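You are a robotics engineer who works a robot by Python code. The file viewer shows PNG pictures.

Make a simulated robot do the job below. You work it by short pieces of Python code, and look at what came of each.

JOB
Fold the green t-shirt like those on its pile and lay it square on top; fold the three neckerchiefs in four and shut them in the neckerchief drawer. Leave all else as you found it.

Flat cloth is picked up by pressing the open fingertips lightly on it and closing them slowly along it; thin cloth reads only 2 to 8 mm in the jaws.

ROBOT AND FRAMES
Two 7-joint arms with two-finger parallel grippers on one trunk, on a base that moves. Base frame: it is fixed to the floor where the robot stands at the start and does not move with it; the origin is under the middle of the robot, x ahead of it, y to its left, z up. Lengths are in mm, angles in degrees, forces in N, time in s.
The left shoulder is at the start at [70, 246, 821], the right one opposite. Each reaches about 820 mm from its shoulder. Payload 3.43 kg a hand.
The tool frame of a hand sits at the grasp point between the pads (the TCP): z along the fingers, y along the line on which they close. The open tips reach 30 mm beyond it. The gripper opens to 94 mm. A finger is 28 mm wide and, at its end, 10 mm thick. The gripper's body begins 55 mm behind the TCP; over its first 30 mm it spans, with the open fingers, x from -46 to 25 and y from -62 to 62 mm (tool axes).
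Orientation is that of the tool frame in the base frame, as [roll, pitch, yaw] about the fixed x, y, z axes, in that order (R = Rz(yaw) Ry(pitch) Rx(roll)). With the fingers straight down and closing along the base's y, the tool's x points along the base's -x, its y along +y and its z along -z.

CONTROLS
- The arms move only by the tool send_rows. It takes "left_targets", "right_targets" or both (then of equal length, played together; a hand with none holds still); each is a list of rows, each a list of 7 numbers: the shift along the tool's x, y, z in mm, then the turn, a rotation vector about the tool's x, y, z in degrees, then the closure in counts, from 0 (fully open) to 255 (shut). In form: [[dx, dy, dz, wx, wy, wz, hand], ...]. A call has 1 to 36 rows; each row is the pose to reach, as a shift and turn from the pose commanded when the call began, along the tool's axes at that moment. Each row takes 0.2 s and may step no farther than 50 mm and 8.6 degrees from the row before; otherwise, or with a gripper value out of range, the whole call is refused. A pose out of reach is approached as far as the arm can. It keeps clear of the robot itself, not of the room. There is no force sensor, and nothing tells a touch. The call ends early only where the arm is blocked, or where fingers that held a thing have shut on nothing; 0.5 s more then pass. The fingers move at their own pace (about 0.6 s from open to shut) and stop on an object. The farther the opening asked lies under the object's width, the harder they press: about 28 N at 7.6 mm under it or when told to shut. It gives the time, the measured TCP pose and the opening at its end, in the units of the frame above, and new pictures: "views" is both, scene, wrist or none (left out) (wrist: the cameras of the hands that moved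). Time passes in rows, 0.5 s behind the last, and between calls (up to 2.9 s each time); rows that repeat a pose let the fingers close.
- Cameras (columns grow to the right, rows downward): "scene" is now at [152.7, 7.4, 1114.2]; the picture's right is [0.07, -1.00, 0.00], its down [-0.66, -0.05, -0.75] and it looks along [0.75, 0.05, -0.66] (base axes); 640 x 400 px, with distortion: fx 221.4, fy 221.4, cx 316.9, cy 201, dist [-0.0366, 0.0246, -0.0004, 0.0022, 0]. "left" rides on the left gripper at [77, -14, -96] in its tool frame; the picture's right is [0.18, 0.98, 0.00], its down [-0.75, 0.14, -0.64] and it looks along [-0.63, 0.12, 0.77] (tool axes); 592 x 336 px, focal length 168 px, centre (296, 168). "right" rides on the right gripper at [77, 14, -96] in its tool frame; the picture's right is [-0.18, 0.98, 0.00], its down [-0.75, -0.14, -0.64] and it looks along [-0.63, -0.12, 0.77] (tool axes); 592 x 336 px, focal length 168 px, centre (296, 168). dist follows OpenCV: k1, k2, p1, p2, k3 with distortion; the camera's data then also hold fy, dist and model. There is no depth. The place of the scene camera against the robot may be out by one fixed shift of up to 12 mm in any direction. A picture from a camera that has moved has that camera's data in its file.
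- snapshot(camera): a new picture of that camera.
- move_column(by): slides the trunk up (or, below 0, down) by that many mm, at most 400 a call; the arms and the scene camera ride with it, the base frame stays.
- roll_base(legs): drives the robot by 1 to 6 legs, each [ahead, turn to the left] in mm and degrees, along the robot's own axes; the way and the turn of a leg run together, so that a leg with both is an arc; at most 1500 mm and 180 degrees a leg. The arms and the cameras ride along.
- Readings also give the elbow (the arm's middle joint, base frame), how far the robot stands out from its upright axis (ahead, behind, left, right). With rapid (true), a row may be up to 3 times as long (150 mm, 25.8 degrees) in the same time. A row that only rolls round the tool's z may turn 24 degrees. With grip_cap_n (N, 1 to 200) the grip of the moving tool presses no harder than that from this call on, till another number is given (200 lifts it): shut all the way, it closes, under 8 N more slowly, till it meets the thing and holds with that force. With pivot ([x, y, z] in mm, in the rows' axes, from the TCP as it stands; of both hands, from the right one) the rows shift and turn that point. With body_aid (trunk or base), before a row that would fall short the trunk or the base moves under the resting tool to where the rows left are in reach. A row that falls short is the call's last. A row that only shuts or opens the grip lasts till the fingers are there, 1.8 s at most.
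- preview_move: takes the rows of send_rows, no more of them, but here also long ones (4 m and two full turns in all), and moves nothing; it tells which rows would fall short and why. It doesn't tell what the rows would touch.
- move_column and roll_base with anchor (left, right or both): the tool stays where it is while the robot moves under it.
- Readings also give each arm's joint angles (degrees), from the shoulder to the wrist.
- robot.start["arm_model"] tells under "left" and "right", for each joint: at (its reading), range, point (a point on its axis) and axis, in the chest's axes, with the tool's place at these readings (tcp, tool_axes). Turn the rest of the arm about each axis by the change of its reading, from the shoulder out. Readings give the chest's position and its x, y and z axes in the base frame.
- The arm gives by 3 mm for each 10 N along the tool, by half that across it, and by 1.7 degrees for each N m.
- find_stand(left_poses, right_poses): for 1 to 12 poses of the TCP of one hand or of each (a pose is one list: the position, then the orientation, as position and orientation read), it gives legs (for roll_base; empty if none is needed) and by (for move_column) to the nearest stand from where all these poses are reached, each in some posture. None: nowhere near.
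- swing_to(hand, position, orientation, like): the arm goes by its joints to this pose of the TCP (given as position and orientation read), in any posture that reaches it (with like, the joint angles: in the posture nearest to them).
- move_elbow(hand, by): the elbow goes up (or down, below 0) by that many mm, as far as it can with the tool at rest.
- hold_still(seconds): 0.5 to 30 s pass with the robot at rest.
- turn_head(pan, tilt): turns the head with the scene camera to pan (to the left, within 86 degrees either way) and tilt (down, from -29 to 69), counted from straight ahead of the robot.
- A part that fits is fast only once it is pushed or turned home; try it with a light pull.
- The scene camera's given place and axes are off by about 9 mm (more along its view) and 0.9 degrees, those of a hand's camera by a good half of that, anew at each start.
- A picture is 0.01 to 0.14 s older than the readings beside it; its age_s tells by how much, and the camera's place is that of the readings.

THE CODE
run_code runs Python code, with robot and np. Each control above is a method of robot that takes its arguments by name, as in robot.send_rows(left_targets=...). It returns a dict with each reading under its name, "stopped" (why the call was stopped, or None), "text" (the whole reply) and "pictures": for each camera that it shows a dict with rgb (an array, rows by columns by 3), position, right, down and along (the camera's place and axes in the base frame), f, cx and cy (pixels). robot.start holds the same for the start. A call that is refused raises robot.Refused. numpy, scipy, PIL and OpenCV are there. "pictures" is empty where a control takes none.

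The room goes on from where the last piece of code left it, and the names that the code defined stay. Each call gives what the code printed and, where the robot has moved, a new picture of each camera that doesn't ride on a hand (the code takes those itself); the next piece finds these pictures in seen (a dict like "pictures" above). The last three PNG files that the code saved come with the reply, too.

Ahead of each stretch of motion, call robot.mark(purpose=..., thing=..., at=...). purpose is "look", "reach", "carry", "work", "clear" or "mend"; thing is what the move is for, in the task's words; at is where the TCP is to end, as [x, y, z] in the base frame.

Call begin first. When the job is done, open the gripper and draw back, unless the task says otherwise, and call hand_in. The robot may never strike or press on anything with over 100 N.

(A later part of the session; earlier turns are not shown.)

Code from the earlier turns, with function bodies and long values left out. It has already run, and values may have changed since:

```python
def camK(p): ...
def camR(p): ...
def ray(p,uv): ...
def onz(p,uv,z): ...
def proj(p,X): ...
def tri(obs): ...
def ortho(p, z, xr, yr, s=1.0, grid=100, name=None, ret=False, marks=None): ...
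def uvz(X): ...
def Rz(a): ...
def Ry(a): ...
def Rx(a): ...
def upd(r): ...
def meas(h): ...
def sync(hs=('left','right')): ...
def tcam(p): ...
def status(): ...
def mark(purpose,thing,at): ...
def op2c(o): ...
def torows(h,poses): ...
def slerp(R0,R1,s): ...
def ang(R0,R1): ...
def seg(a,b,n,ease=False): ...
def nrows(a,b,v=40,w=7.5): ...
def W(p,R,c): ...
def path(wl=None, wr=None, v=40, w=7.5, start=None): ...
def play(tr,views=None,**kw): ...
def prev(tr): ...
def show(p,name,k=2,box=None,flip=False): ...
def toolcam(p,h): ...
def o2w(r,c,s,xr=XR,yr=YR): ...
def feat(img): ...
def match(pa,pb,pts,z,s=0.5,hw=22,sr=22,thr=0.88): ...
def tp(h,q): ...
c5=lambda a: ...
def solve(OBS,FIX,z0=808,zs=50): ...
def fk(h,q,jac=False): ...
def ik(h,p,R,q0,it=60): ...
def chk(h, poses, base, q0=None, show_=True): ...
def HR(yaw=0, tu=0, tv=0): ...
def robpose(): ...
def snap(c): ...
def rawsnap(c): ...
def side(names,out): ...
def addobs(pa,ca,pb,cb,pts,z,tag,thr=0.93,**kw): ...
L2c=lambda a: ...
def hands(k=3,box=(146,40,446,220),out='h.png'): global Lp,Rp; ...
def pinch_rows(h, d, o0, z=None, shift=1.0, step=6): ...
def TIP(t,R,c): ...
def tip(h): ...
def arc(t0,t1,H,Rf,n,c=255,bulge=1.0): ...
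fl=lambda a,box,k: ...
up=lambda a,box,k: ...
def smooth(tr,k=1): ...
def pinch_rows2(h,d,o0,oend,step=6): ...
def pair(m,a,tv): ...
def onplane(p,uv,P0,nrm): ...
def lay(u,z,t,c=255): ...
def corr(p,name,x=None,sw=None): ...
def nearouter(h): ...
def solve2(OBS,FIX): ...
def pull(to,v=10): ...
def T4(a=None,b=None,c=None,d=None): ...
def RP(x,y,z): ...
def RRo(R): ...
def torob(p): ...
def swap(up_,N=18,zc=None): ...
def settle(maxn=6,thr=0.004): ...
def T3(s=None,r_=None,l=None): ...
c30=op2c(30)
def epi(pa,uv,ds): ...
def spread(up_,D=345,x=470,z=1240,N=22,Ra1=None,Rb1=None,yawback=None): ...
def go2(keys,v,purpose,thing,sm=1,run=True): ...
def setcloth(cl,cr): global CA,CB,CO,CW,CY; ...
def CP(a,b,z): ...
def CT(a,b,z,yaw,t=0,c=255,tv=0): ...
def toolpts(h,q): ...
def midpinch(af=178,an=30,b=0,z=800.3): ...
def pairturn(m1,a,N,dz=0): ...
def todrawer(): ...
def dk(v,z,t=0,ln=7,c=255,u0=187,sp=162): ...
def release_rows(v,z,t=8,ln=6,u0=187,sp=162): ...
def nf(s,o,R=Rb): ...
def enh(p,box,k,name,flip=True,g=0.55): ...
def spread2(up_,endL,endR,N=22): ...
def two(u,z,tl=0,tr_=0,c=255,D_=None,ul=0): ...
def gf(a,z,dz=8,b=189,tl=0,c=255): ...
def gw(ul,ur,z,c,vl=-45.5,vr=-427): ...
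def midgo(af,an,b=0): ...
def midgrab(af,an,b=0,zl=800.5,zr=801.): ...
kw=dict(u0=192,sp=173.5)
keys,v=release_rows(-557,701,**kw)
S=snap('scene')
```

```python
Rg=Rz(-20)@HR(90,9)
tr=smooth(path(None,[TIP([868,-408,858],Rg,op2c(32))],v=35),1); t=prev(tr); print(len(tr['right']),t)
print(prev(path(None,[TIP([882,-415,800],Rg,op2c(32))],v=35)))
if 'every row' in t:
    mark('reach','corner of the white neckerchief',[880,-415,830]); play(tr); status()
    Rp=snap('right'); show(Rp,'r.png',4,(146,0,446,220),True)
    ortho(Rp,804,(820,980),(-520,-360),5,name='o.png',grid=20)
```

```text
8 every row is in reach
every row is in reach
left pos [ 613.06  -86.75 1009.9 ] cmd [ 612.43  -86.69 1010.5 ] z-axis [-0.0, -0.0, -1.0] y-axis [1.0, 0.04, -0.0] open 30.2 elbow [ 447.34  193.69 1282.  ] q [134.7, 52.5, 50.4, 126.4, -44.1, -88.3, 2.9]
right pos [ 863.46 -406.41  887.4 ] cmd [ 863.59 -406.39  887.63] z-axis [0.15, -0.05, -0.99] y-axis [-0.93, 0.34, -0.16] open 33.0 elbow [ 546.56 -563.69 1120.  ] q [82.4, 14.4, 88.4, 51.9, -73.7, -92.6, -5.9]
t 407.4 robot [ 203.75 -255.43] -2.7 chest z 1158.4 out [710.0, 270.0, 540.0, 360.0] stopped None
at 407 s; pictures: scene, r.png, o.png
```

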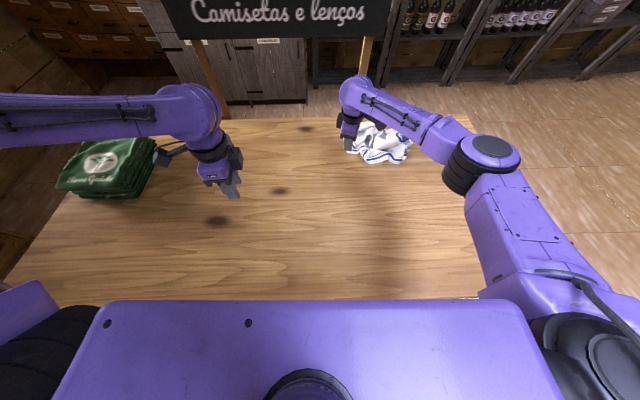

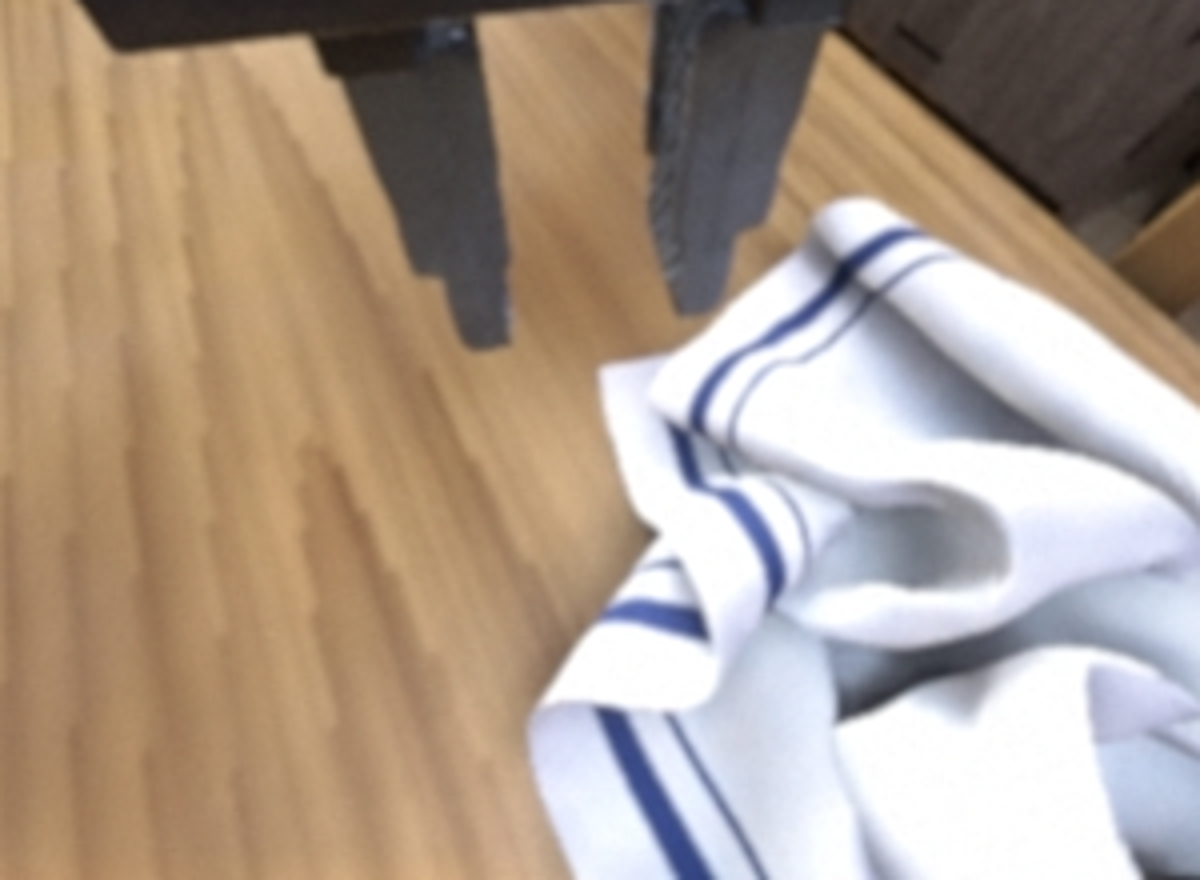

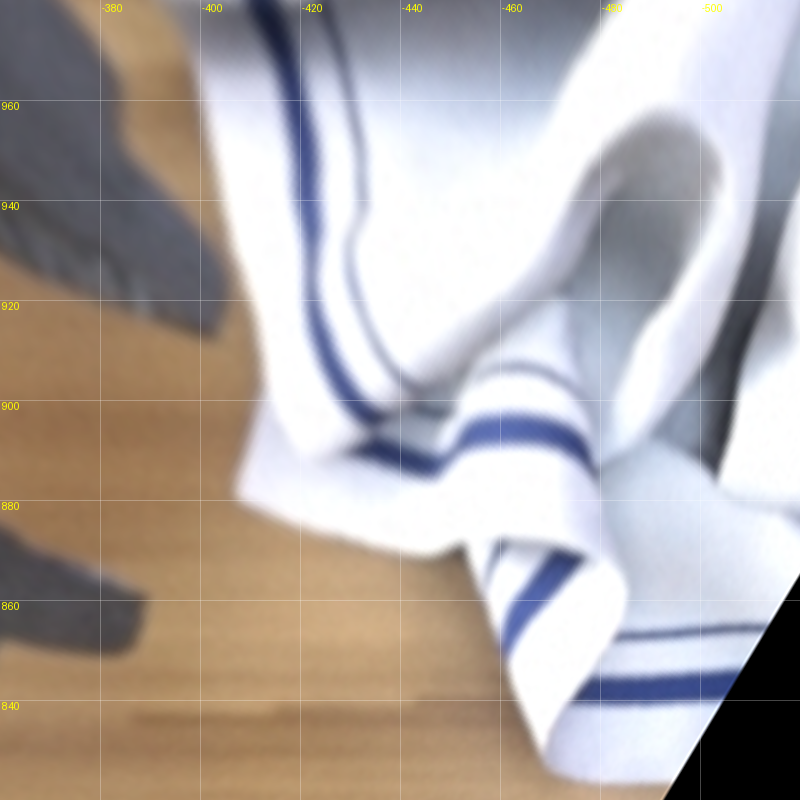

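```python
R1=Rp
dd_=np.array([np.cos(np.radians(-61)),np.sin(np.radians(-61)),0]); cc=np.array([-dd_[1],dd_[0],0]); c0=np.array([880,-407,0.])
for lean in (0,3,5,7):
    Rg=Rz(29)@HR(-90,lean)
    g=c0+5*dd_
    tr=path(None,[TIP(g+[0,0,835]-6*dd_,Rg,op2c(28)),TIP(g+[0,0,799],Rg,op2c(28))],v=30,w=8.3)
    print(lean,len(tr['right']),prev(tr)[:220])
```

```text
0 18 right hand would fall short: row 15, 16, 17, 18 (row 15: the arm is stretched; short by 5.0 mm and 7.0 degrees; the last pose is in reach with the trunk moved by -100.0 mm; with body_aid the robot looks for a place from 
3 18 right hand would fall short: row 18 (row 18: the arm is stretched; short by 9.0 mm and 0.0 degrees; the last pose is in reach with the trunk moved by -50.0 mm; with body_aid the robot looks for a place from which the row
5 18 every row is in reach
7 18 every row is in reach
at 407 s; pictures: scene
```

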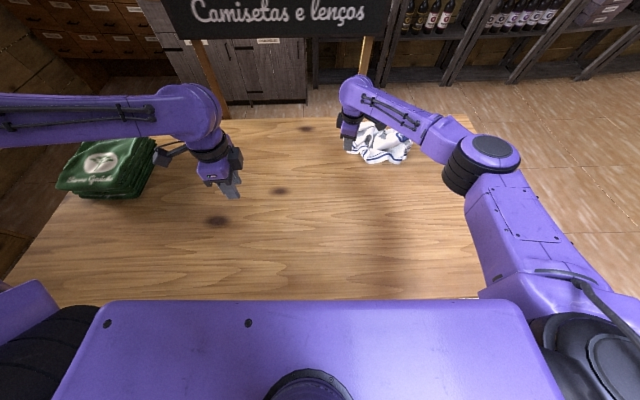

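```python
Rg=Rz(29)@HR(-90,5.7)
tr=path(None,[TIP(g+[0,0,822]-5*dd_,Rg,op2c(28))],v=30,w=8.3); print(len(tr['right']),prev(tr))
mark('reach','corner of the white neckerchief',g+[0,0,830]); play(tr); status()
Rp=snap('right'); bz=(226,60,366,180); show(Rp,'r.png',8,bz,True)
ortho(Rp,803,(840,940),(-470,-370),8,name='o.png',grid=10)
```

```text
16 every row is in reach
left pos [ 612.84  -86.99 1010.1 ] cmd [ 612.43  -86.69 1010.5 ] z-axis [-0.0, -0.0, -1.0] y-axis [1.0, 0.04, -0.0] open 30.2 elbow [ 447.34  193.69 1282.  ] q [134.7, 52.5, 50.4, 126.4, -44.1, -88.3, 2.9]
right pos [ 877.5  -408.48  851.9 ] cmd [ 877.39 -408.44  851.85] z-axis [0.09, 0.05, -1.0] y-axis [0.87, 0.48, 0.1] open 27.0 elbow [ 550.31 -524.98 1111.  ] q [81.3, 6.7, 81.9, 33.3, -61.7, -85.7, 109.8]
t 411.1 robot [ 203.75 -255.43] -2.7 chest z 1158.6 out [730.0, 270.0, 540.0, 320.0] stopped None
at 411 s; pictures: scene, r.png, o.png
```

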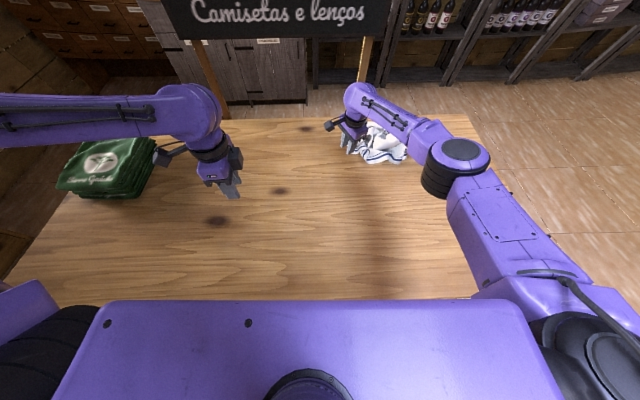

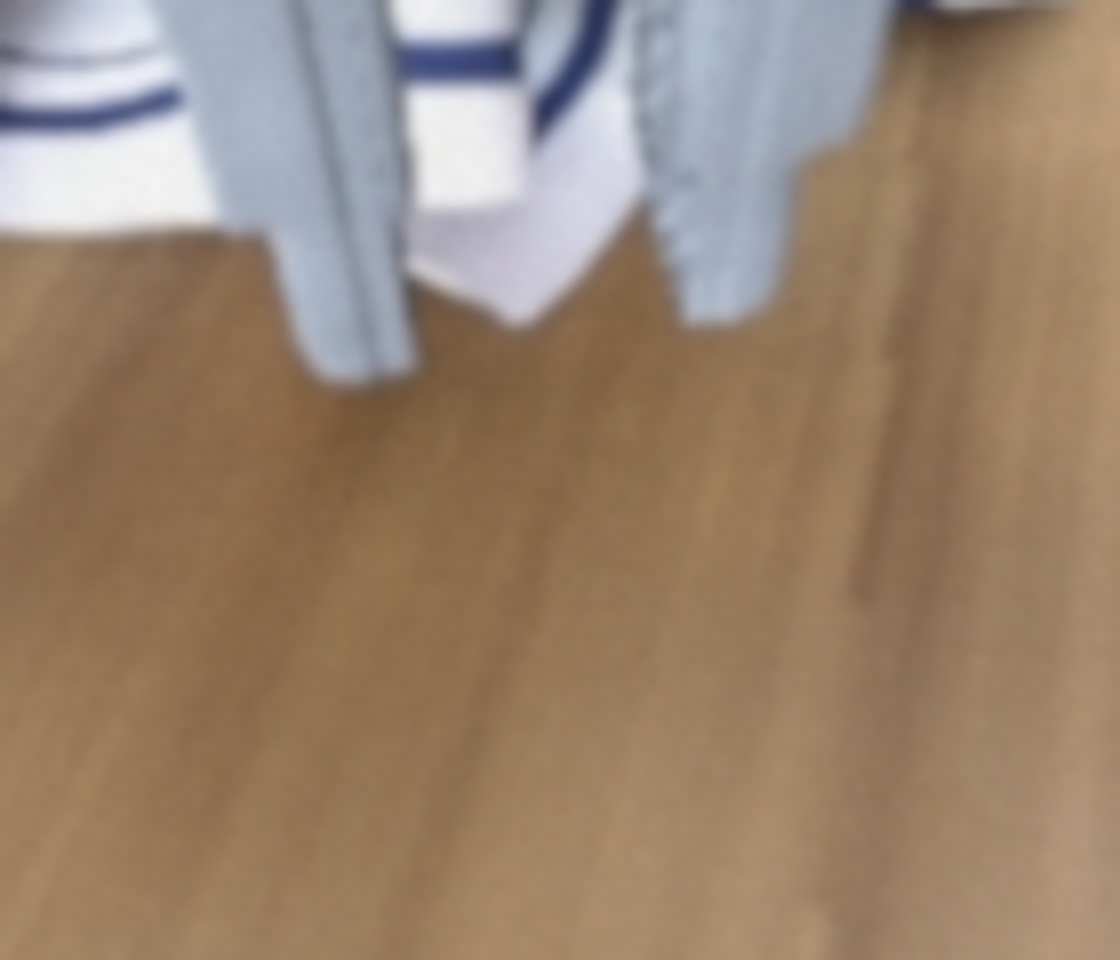

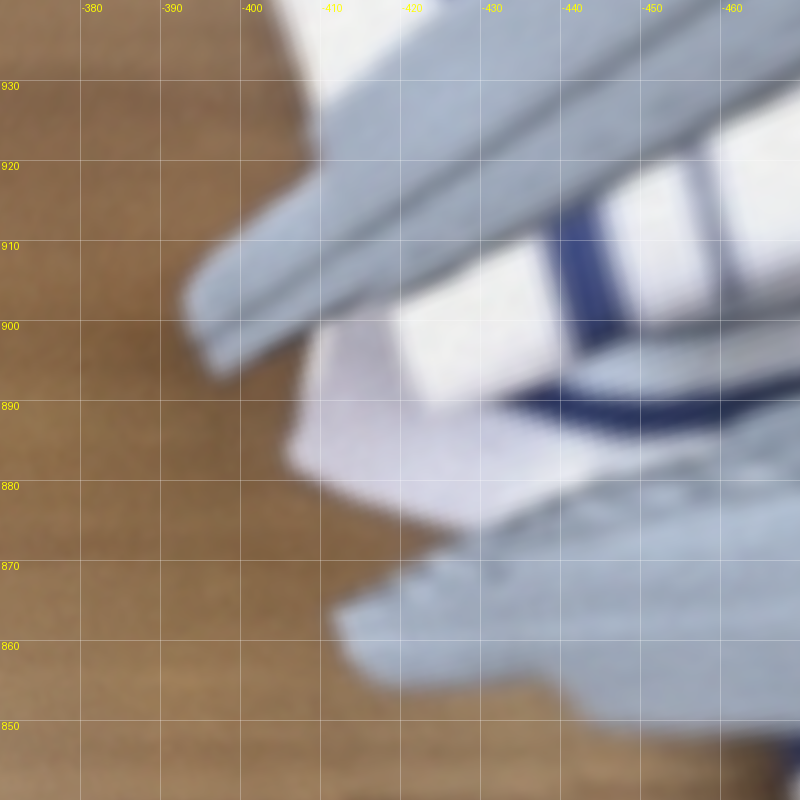

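```python
g=np.array([882,-406,0.])+2.5*dd_
tr=path(None,[TIP(g+[0,0,807],Rg,op2c(28)),TIP(g+[0,0,800.3],Rg,op2c(28)),TIP(g+[0,0,800.3],Rg,op2c(28))],v=[-1,-1,-1])
tr['right']+=[TIP(g+[0,0,z],Rg,op2c(o)) for o,z in [(23,800.2),(18,800),(14,799.8)]]+[TIP(g+[0,0,799.6],Rg,255)]*2
tr['right']+=seg(tr['right'][-1],TIP(g-25*dd_+[-15,0,850],Rg,255),4); t=prev(tr); print(t)
mark('reach','corner of the white neckerchief',g+[0,0,830]); play(tr); status()
Rp=snap('right'); show(Rp,'r.png',6,(206,40,386,200),True)
```

```text
every row is in reach
left pos [ 612.29  -86.75 1010.3 ] cmd [ 612.43  -86.69 1010.5 ] z-axis [-0.0, -0.0, -1.0] y-axis [1.0, 0.04, -0.0] open 30.2 elbow [ 447.73  194.61 1282.  ] q [134.7, 52.6, 50.4, 126.5, -44.2, -88.3, 2.9]
right pos [ 853.54 -388.36  879.9 ] cmd [ 853.49 -387.77  879.85] z-axis [0.09, 0.05, -0.99] y-axis [0.87, 0.48, 0.1] open 0.0 elbow [ 548.15 -560.02 1129.  ] q [84.8, 13.8, 81.9, 50.8, -63.0, -87.5, 121.2]
t 415.1 robot [ 203.75 -255.43] -2.7 chest z 1159.1 out [700.0, 270.0, 540.0, 360.0] stopped None
at 415 s; pictures: scene, r.png
```

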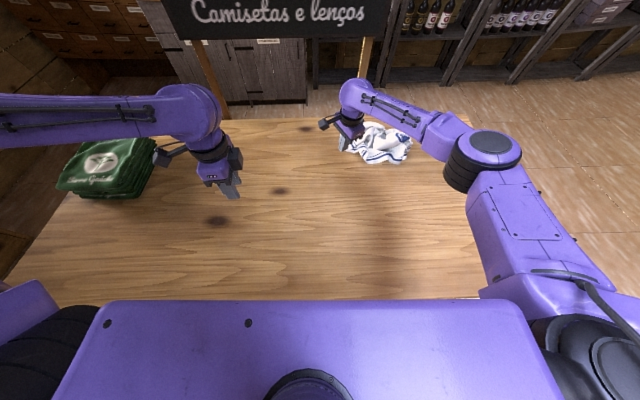

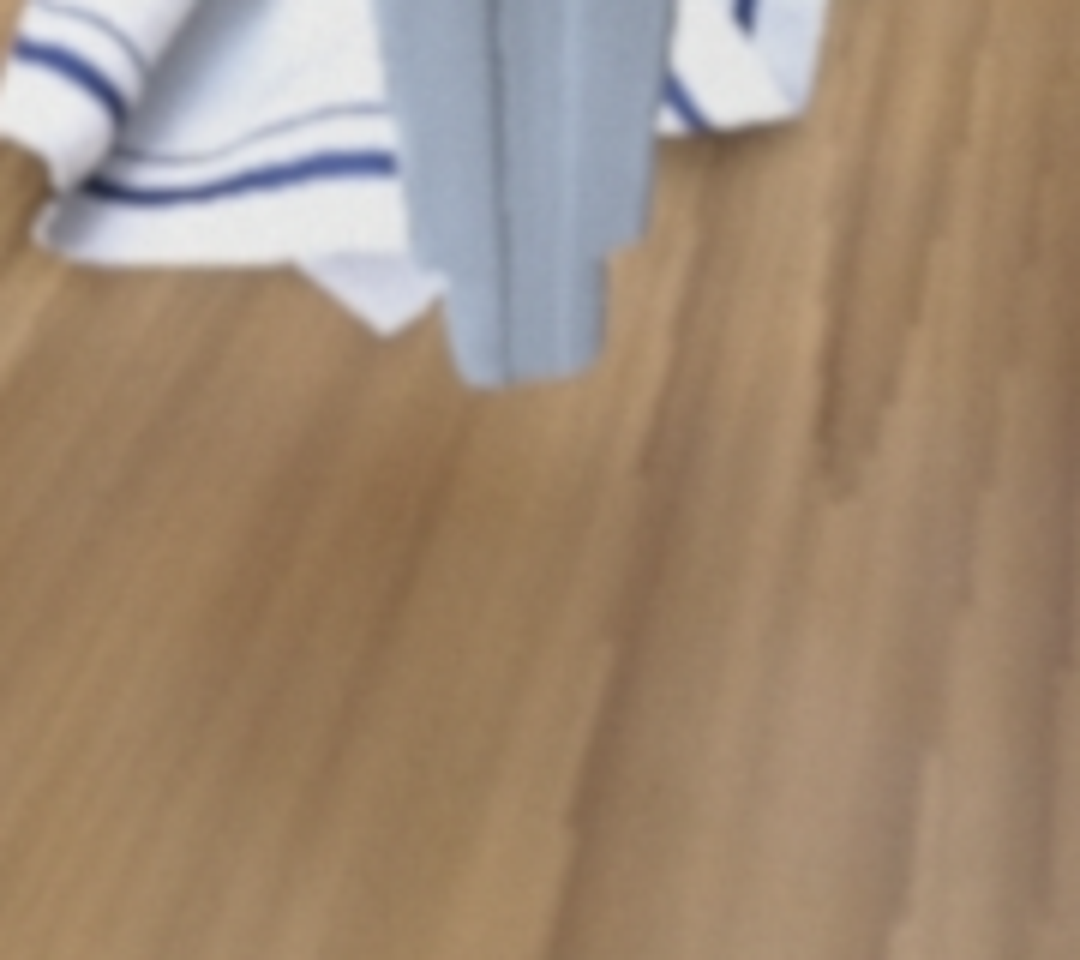

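```python
ortho(Rp,803,(840,1000),(-480,-360),6,name='o.png',grid=10)
print(onz(Rp,fl((387,335),(206,40,386,200),6),802.5),onz(Rp,fl((297,262),(206,40,386,200),6),802.5))
```

```text
[ 893.65 -399.13  802.5 ] [ 920.08 -410.57  802.5 ]
at 415 s; pictures: o.png
```

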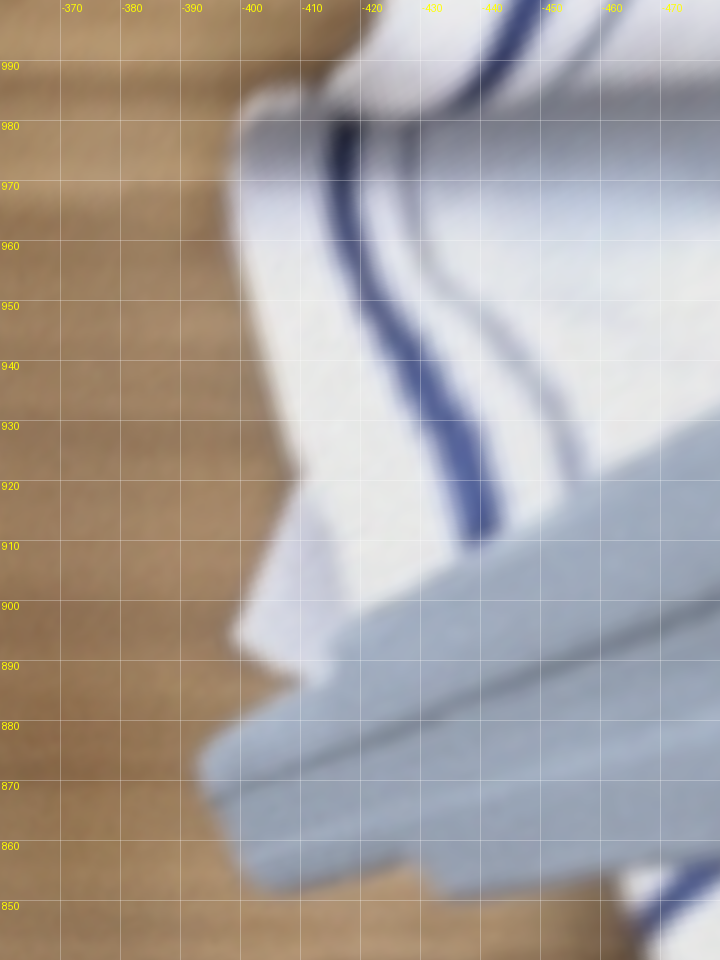

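```python
Rd=Rz(25)@HR(-90,10.5); cc=Rz(25)@np.array([1,0,0.]); dd_=Rz(25)@np.array([0,-1,0.])
a0=np.array([894,-399,0.])+7*cc+2*dd_
dv=np.array([np.cos(np.radians(155)),np.sin(np.radians(155)),0])
Re=Rz(25)@HR(-90,7)
tr=path(None,[TIP(a0+[0,0,818]-4*dd_,Rd,255),TIP(a0+[0,0,801.2],Rd,255),TIP(a0+[0,0,801.2],Rd,255),TIP(a0+90*dv+[0,0,800.8],Re,255),TIP(a0+90*dv+[0,0,800.8],Re,255),TIP(a0+100*dv+[0,0,845],Re,op2c(40))],v=[25,7,-1,14,-1,25])
t=prev(tr); print(len(tr['right']),t)
if 'every row' in t:
    mark('mend','corner of the white neckerchief: slide it out from under the pleat',tr['right'][-1][0]); play(tr); status()
    Rp=snap('right'); show(Rp,'r.png',5,(186,20,406,220),True); S=snap('scene')
    ortho(Rp,803,(760,960),(-480,-300),5,name='o.png',grid=20)
```

```text
17 every row is in reach
left pos [ 612.48  -86.83 1010.3 ] cmd [ 612.43  -86.69 1010.5 ] z-axis [-0.0, -0.0, -1.0] y-axis [1.0, 0.04, -0.0] open 30.2 elbow [ 447.34  193.69 1282.  ] q [134.7, 52.6, 50.4, 126.5, -44.0, -88.3, 2.9]
right pos [ 807.06 -357.57  874.4 ] cmd [ 807.25 -357.14  874.78] z-axis [0.11, 0.05, -0.99] y-axis [0.9, 0.42, 0.12] open 39.8 elbow [ 543.29 -586.26 1139.  ] q [87.3, 19.0, 77.7, 69.0, -66.5, -83.3, 137.4]
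t 419.2 robot [ 203.75 -255.43] -2.7 chest z 1158.5 out [650.0, 270.0, 540.0, 390.0] stopped None
at 419 s; pictures: scene, r.png, o.png
```

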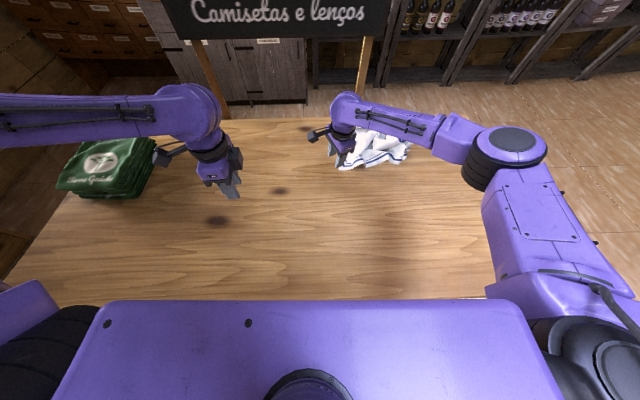

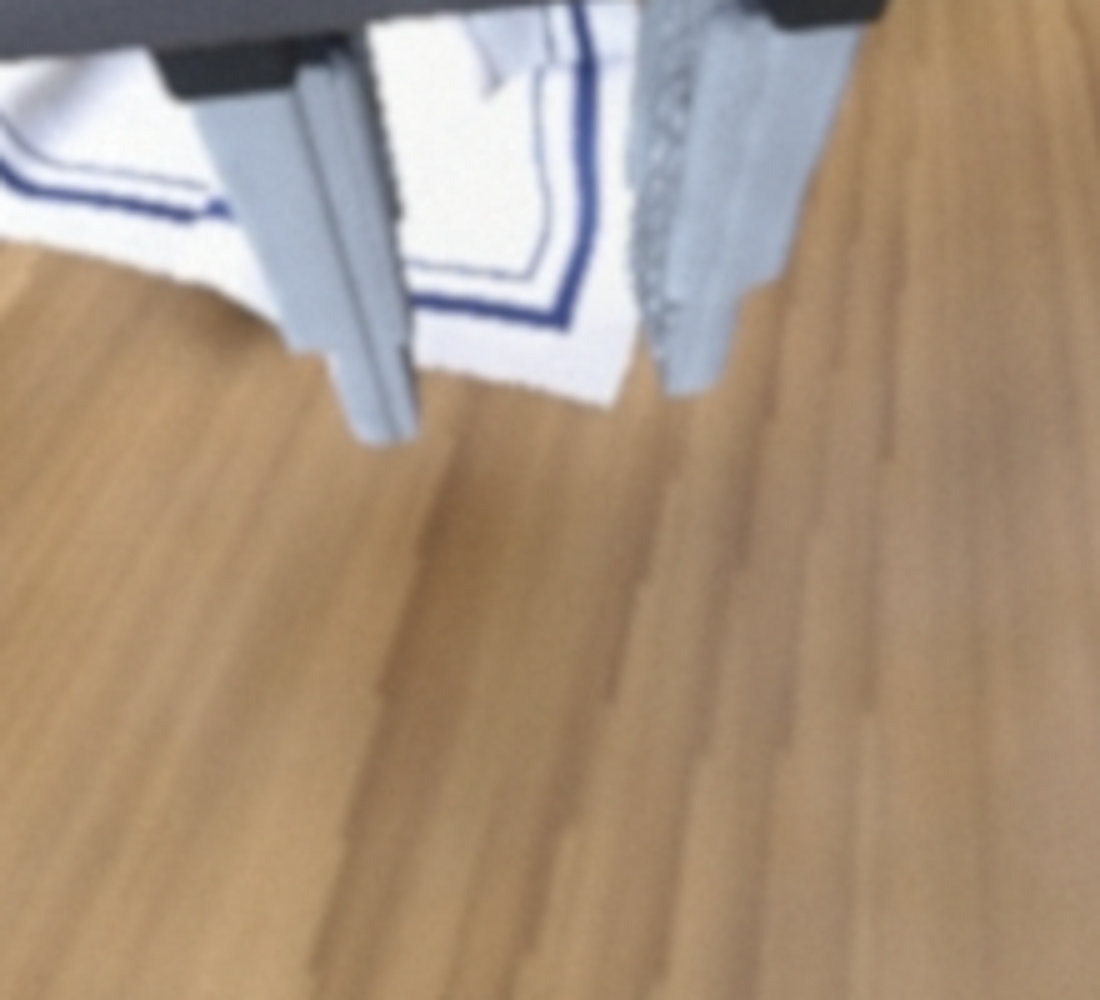

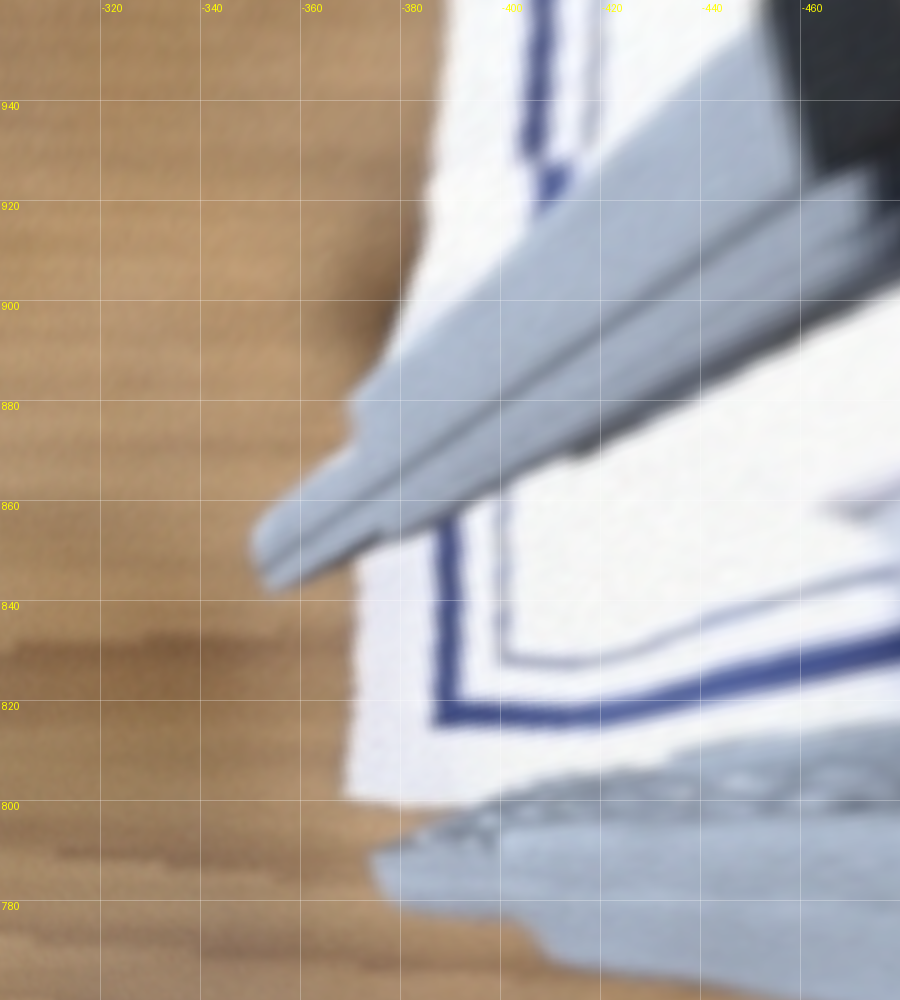

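```python
Rg=HR(-3,2,0); g=np.array([813,-385.5,0.])
tr=path(None,[TIP(g+[0,0,816],Rg,op2c(28)),TIP(g+[0,0,799.7],Rg,op2c(28)),TIP(g+[0,0,799.7],Rg,op2c(28))],v=[30,-2,-1],w=8.3)
tr['right']+=pinch_rows(tr['right'][-1],[0,-1,0],28,shift=0.3,step=5)
p,R,_=tr['right'][-1]; tr['right']+=seg((p,R,255),(p+[-10,5,55],R,255),3)
t=prev(tr); print(len(tr['right']),t)
if 'every row' in t:
    mark('reach','corner of the white neckerchief',g+[0,0,830]); play(tr); status()
    Rp=snap('right'); show(Rp,'r.png',5,(186,20,406,220),True)
```

```text
19 every row is in reach
left pos [ 612.43  -86.69 1010.4 ] cmd [ 612.43  -86.69 1010.5 ] z-axis [-0.0, -0.0, -1.0] y-axis [1.0, 0.04, -0.0] open 30.2 elbow [ 447.73  194.61 1282.  ] q [134.7, 52.6, 50.4, 126.5, -44.1, -88.3, 2.9]
right pos [ 801.37 -384.43  884.6 ] cmd [ 801.95 -383.95  884.68] z-axis [0.03, -0.0, -1.0] y-axis [0.05, 1.0, 0.0] open 1.3 elbow [ 539.3  -595.43 1126.  ] q [83.8, 21.0, 85.2, 67.9, -65.2, -95.9, 77.0]
t 424.4 robot [ 203.75 -255.43] -2.7 chest z 1158.9 out [650.0, 270.0, 540.0, 390.0] stopped None
at 425 s; pictures: scene, r.png
```

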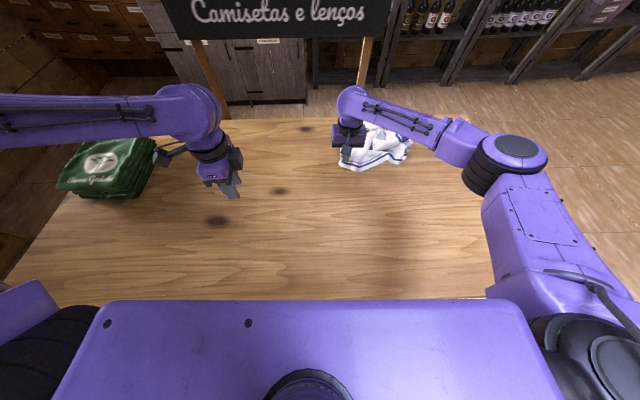

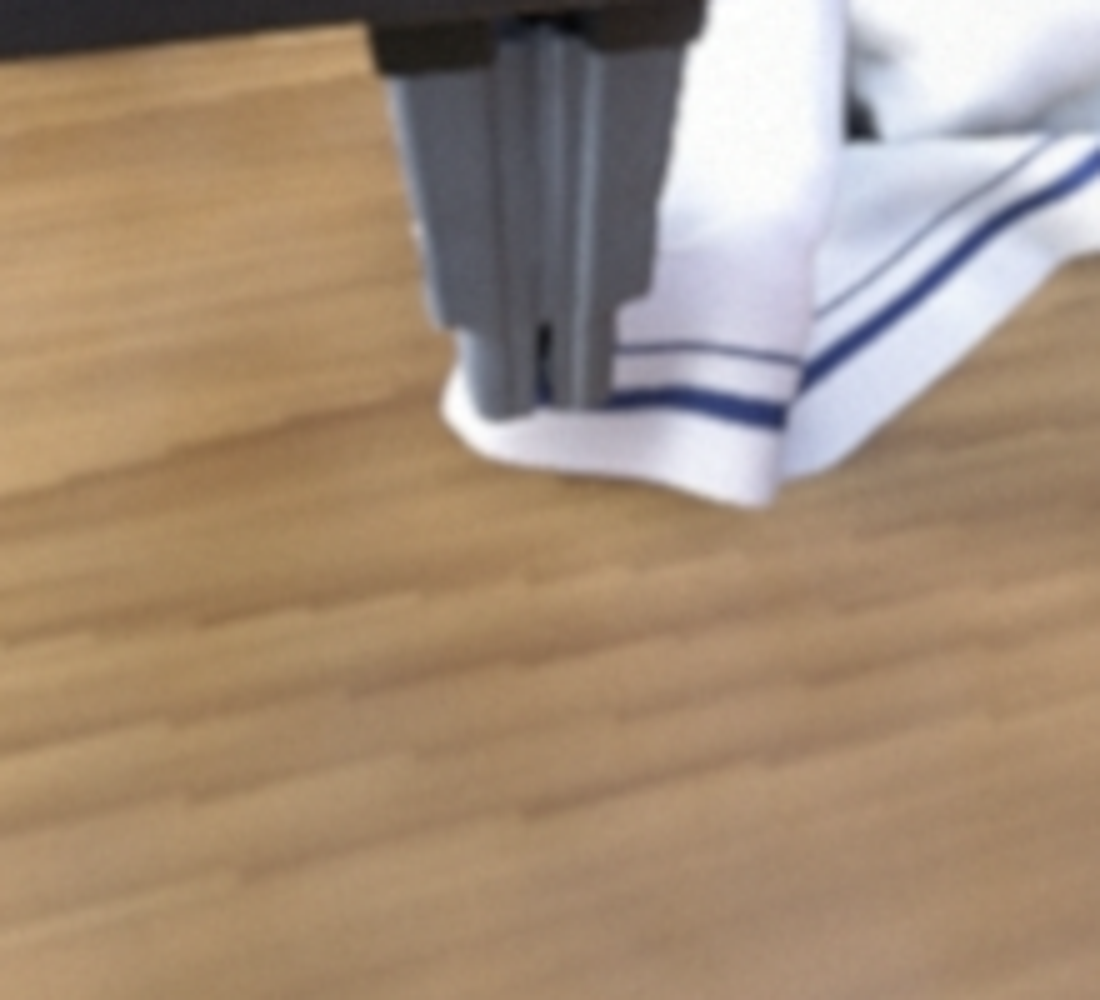

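```python
S=snap('scene'); Lp=snap('left'); show(S,'s.png',10,(320,100,420,190))
uv=proj(Lp,[tip('right')])[0]; print(uv); x,y=int(uv[0]),int(uv[1]); show(Lp,'l.png',10,(x-50,y-40,x+50,y+40),True)
ortho(Rp,803,(740,900),(-480,-320),5,name='o.png',grid=20)
```

```text
[340.9  221.84]
at 425 s; pictures: s.png, l.png, o.png
```

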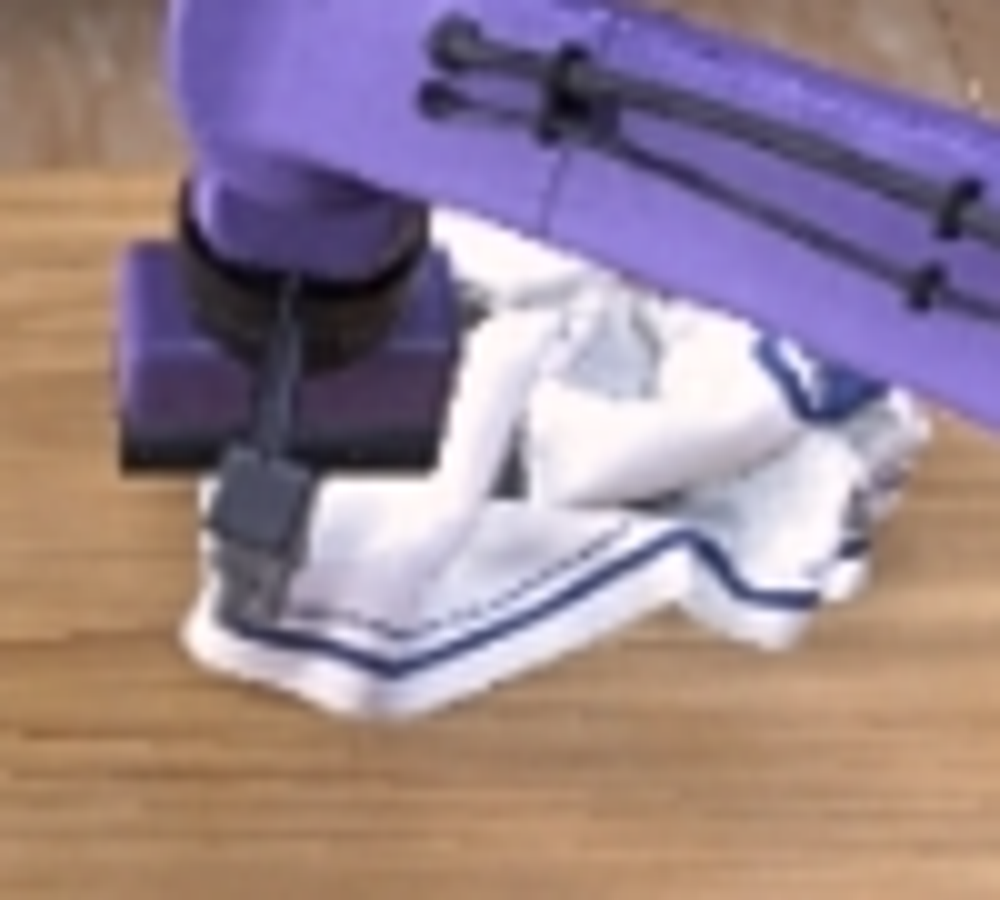

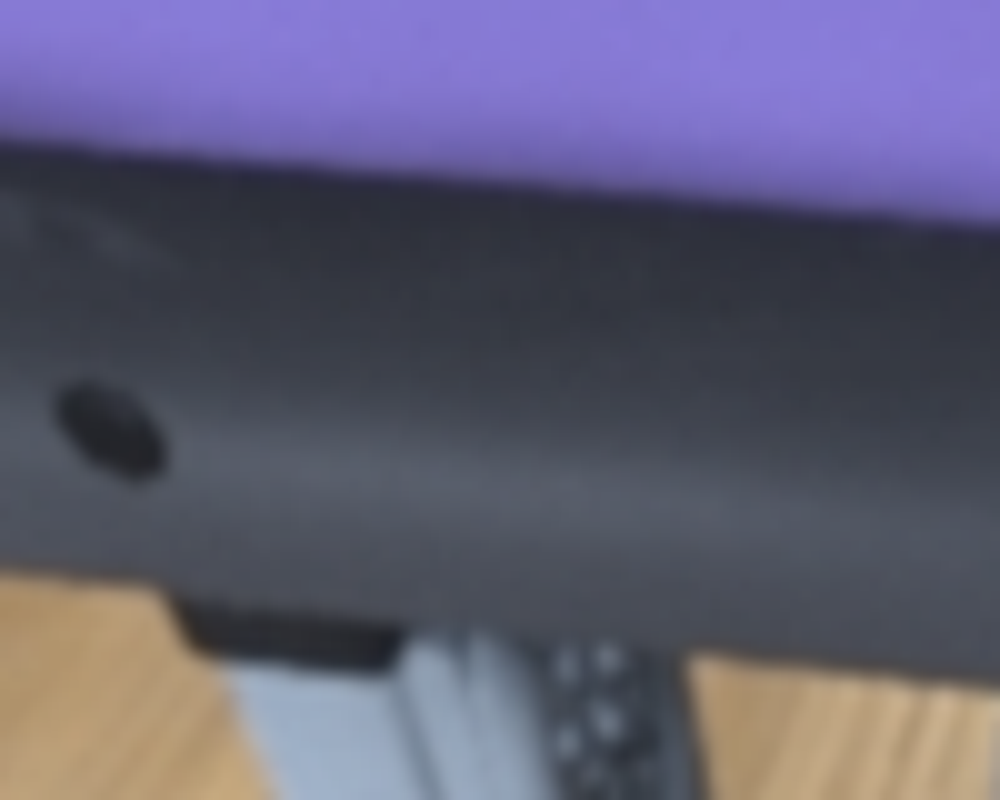

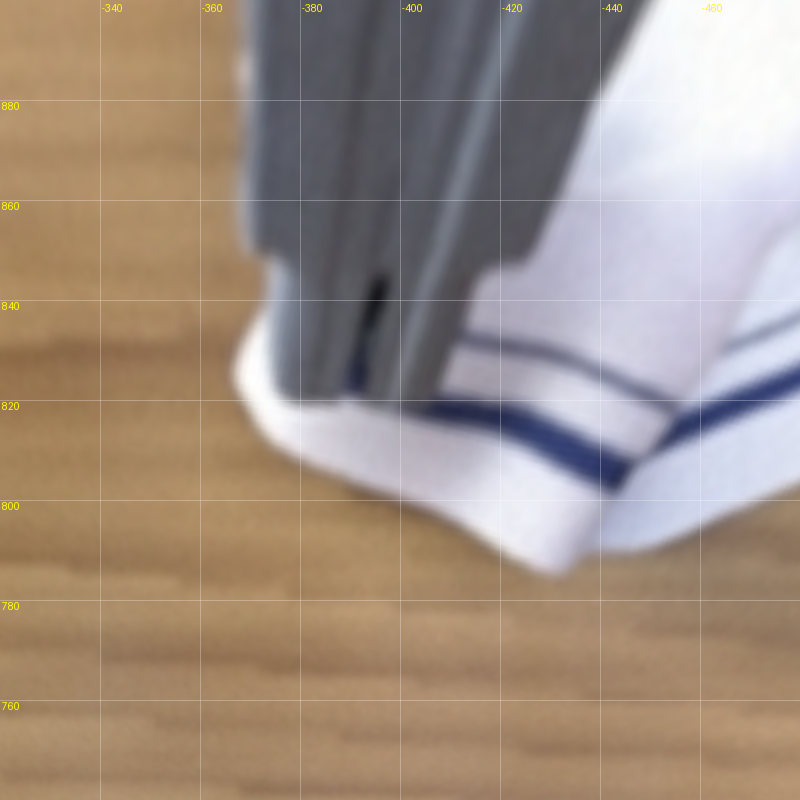

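```python
kr=[TIP([770,-380,1050],HR(25,4,0),255),TIP([700,-360,1230],HR(60,6,6),255),TIP([668,-330,1345],HR(90,6,14),255)]
kl=[TIP([620,-60,990],HR(-90,0,-25),c30),TIP([630,-50,1000],HR(-90,0,-50),c30),TIP([650,-45,1010],HR(-90,0,-72),op2c(56))]
go2(list(zip(kl,kr)),[28,26,16],'work','white neckerchief: let it hang from its corner',2)
settle(4)
S=snap('scene'); Lp,Rp=snap('left'),snap('right')
show(S,'s.png',5,(260,0,420,230)); show(Lp,'l.png',5,(196,0,416,200),True); show(Rp,'r.png',5,(196,0,396,200),True)
```

```text
24 every row is in reach
left pos [ 650.28  -16.68 1019.2 ] cmd [ 650.    -16.47 1019.27] z-axis [0.0, -0.95, -0.31] y-axis [1.0, 0.01, -0.0] open 56.3 elbow [ 341.52  271.32 1160.  ] q [121.6, 87.0, 44.4, 109.0, 3.9, -73.7, -75.9]
right pos [ 664.82 -337.6  1374.4 ] cmd [ 664.96 -337.26 1373.95] z-axis [0.1, 0.24, -0.97] y-axis [-0.99, -0.0, -0.1] open 1.4 elbow [ 470.44 -580.76 1351.  ] q [131.5, 18.6, 99.2, 62.0, 0.5, -144.2, 22.2]
t 430.2 robot [ 203.75 -255.43] -2.7 chest z 1158.8 out [510.0, 270.0, 600.0, 380.0] stopped None
changed px 6941; changed px 6685; changed px 4923; changed px 2248;
at 437 s; pictures: scene, s.png, l.png, r.png
```

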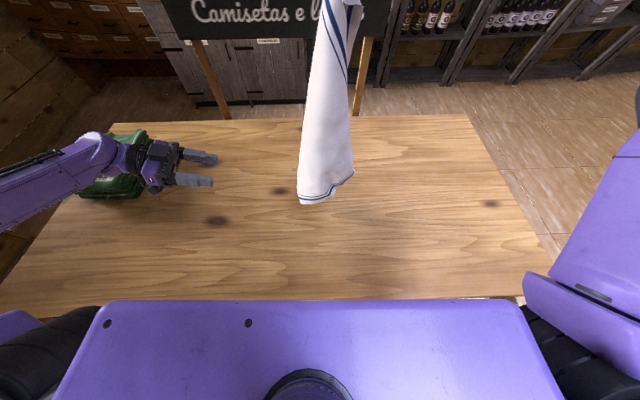

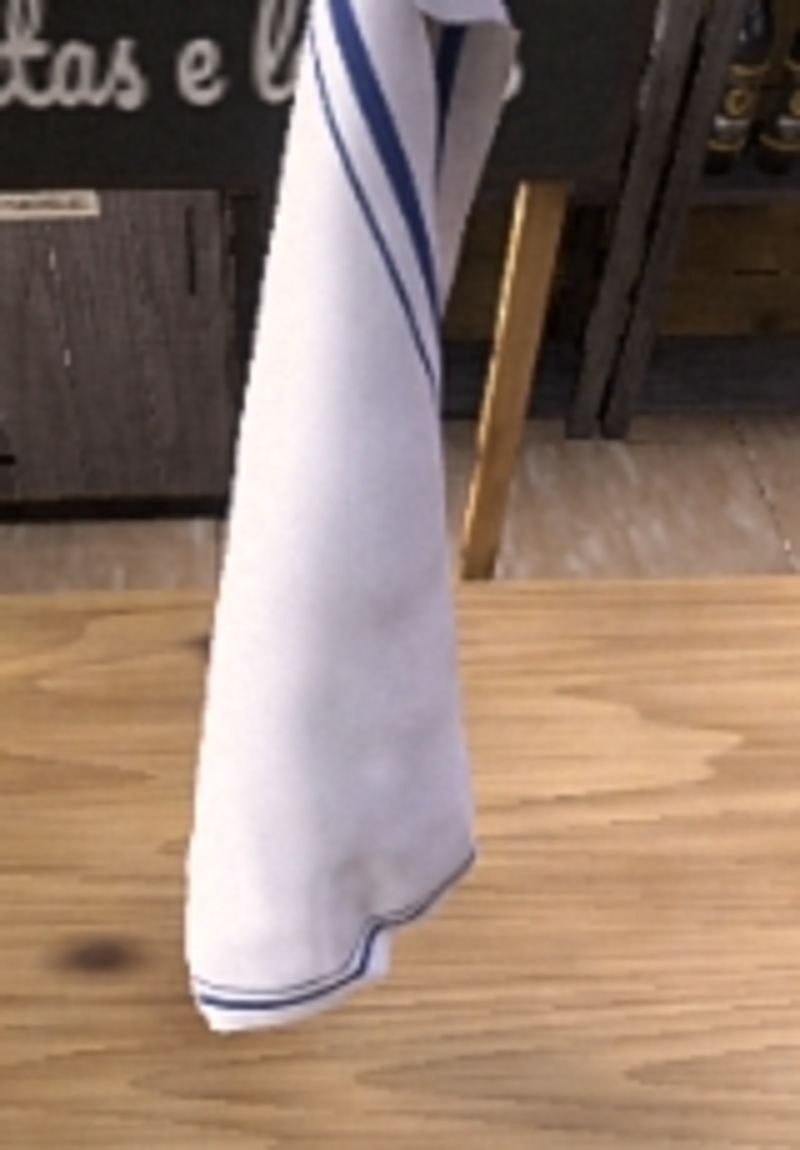

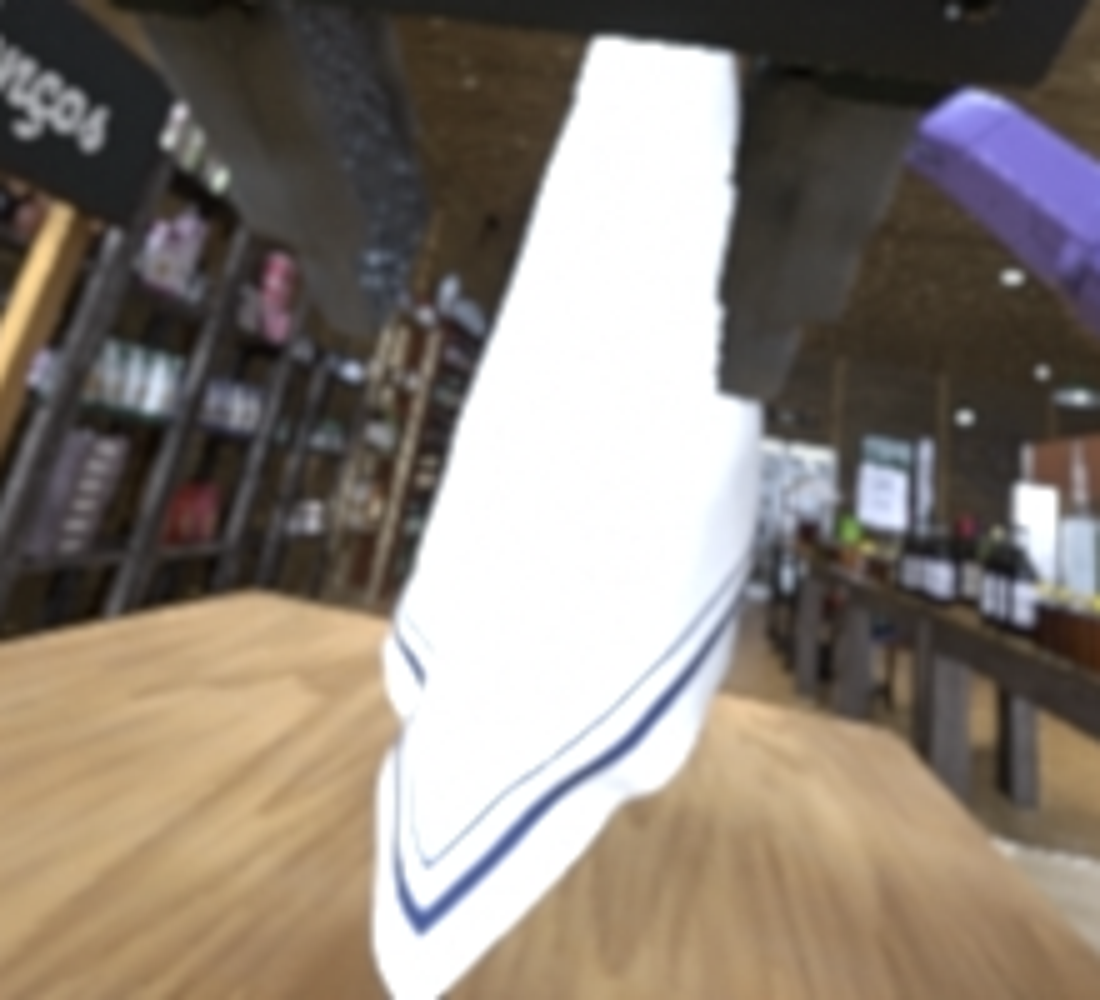

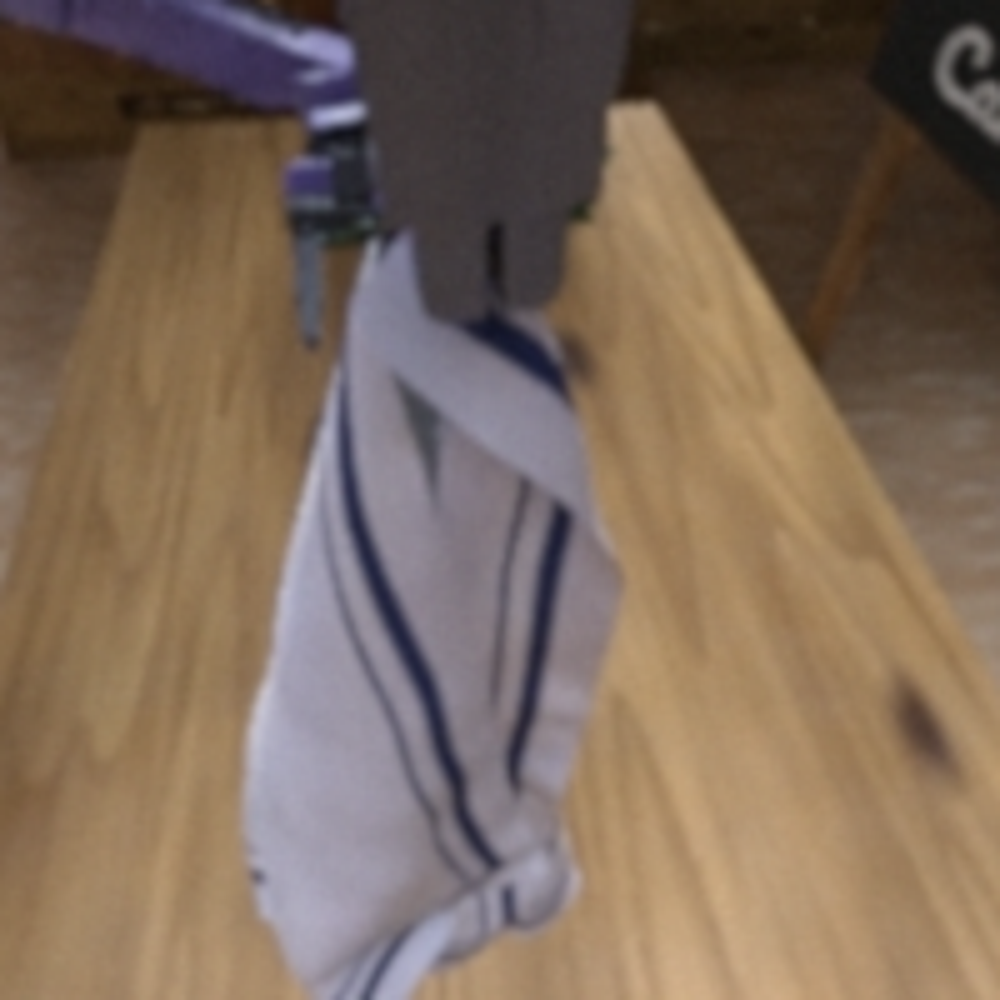

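```python
settle(3)
S=snap('scene'); Lp,Rp=snap('left'),snap('right')
show(S,'s.png',5,(260,0,420,230)); show(Lp,'l.png',5,(196,0,416,200),True); show(Rp,'r.png',8,(236,0,366,140),True)
```

```text
changed px 2572; changed px 2770; changed px 1317;
at 443 s; pictures: scene, s.png, l.png, r.png
```

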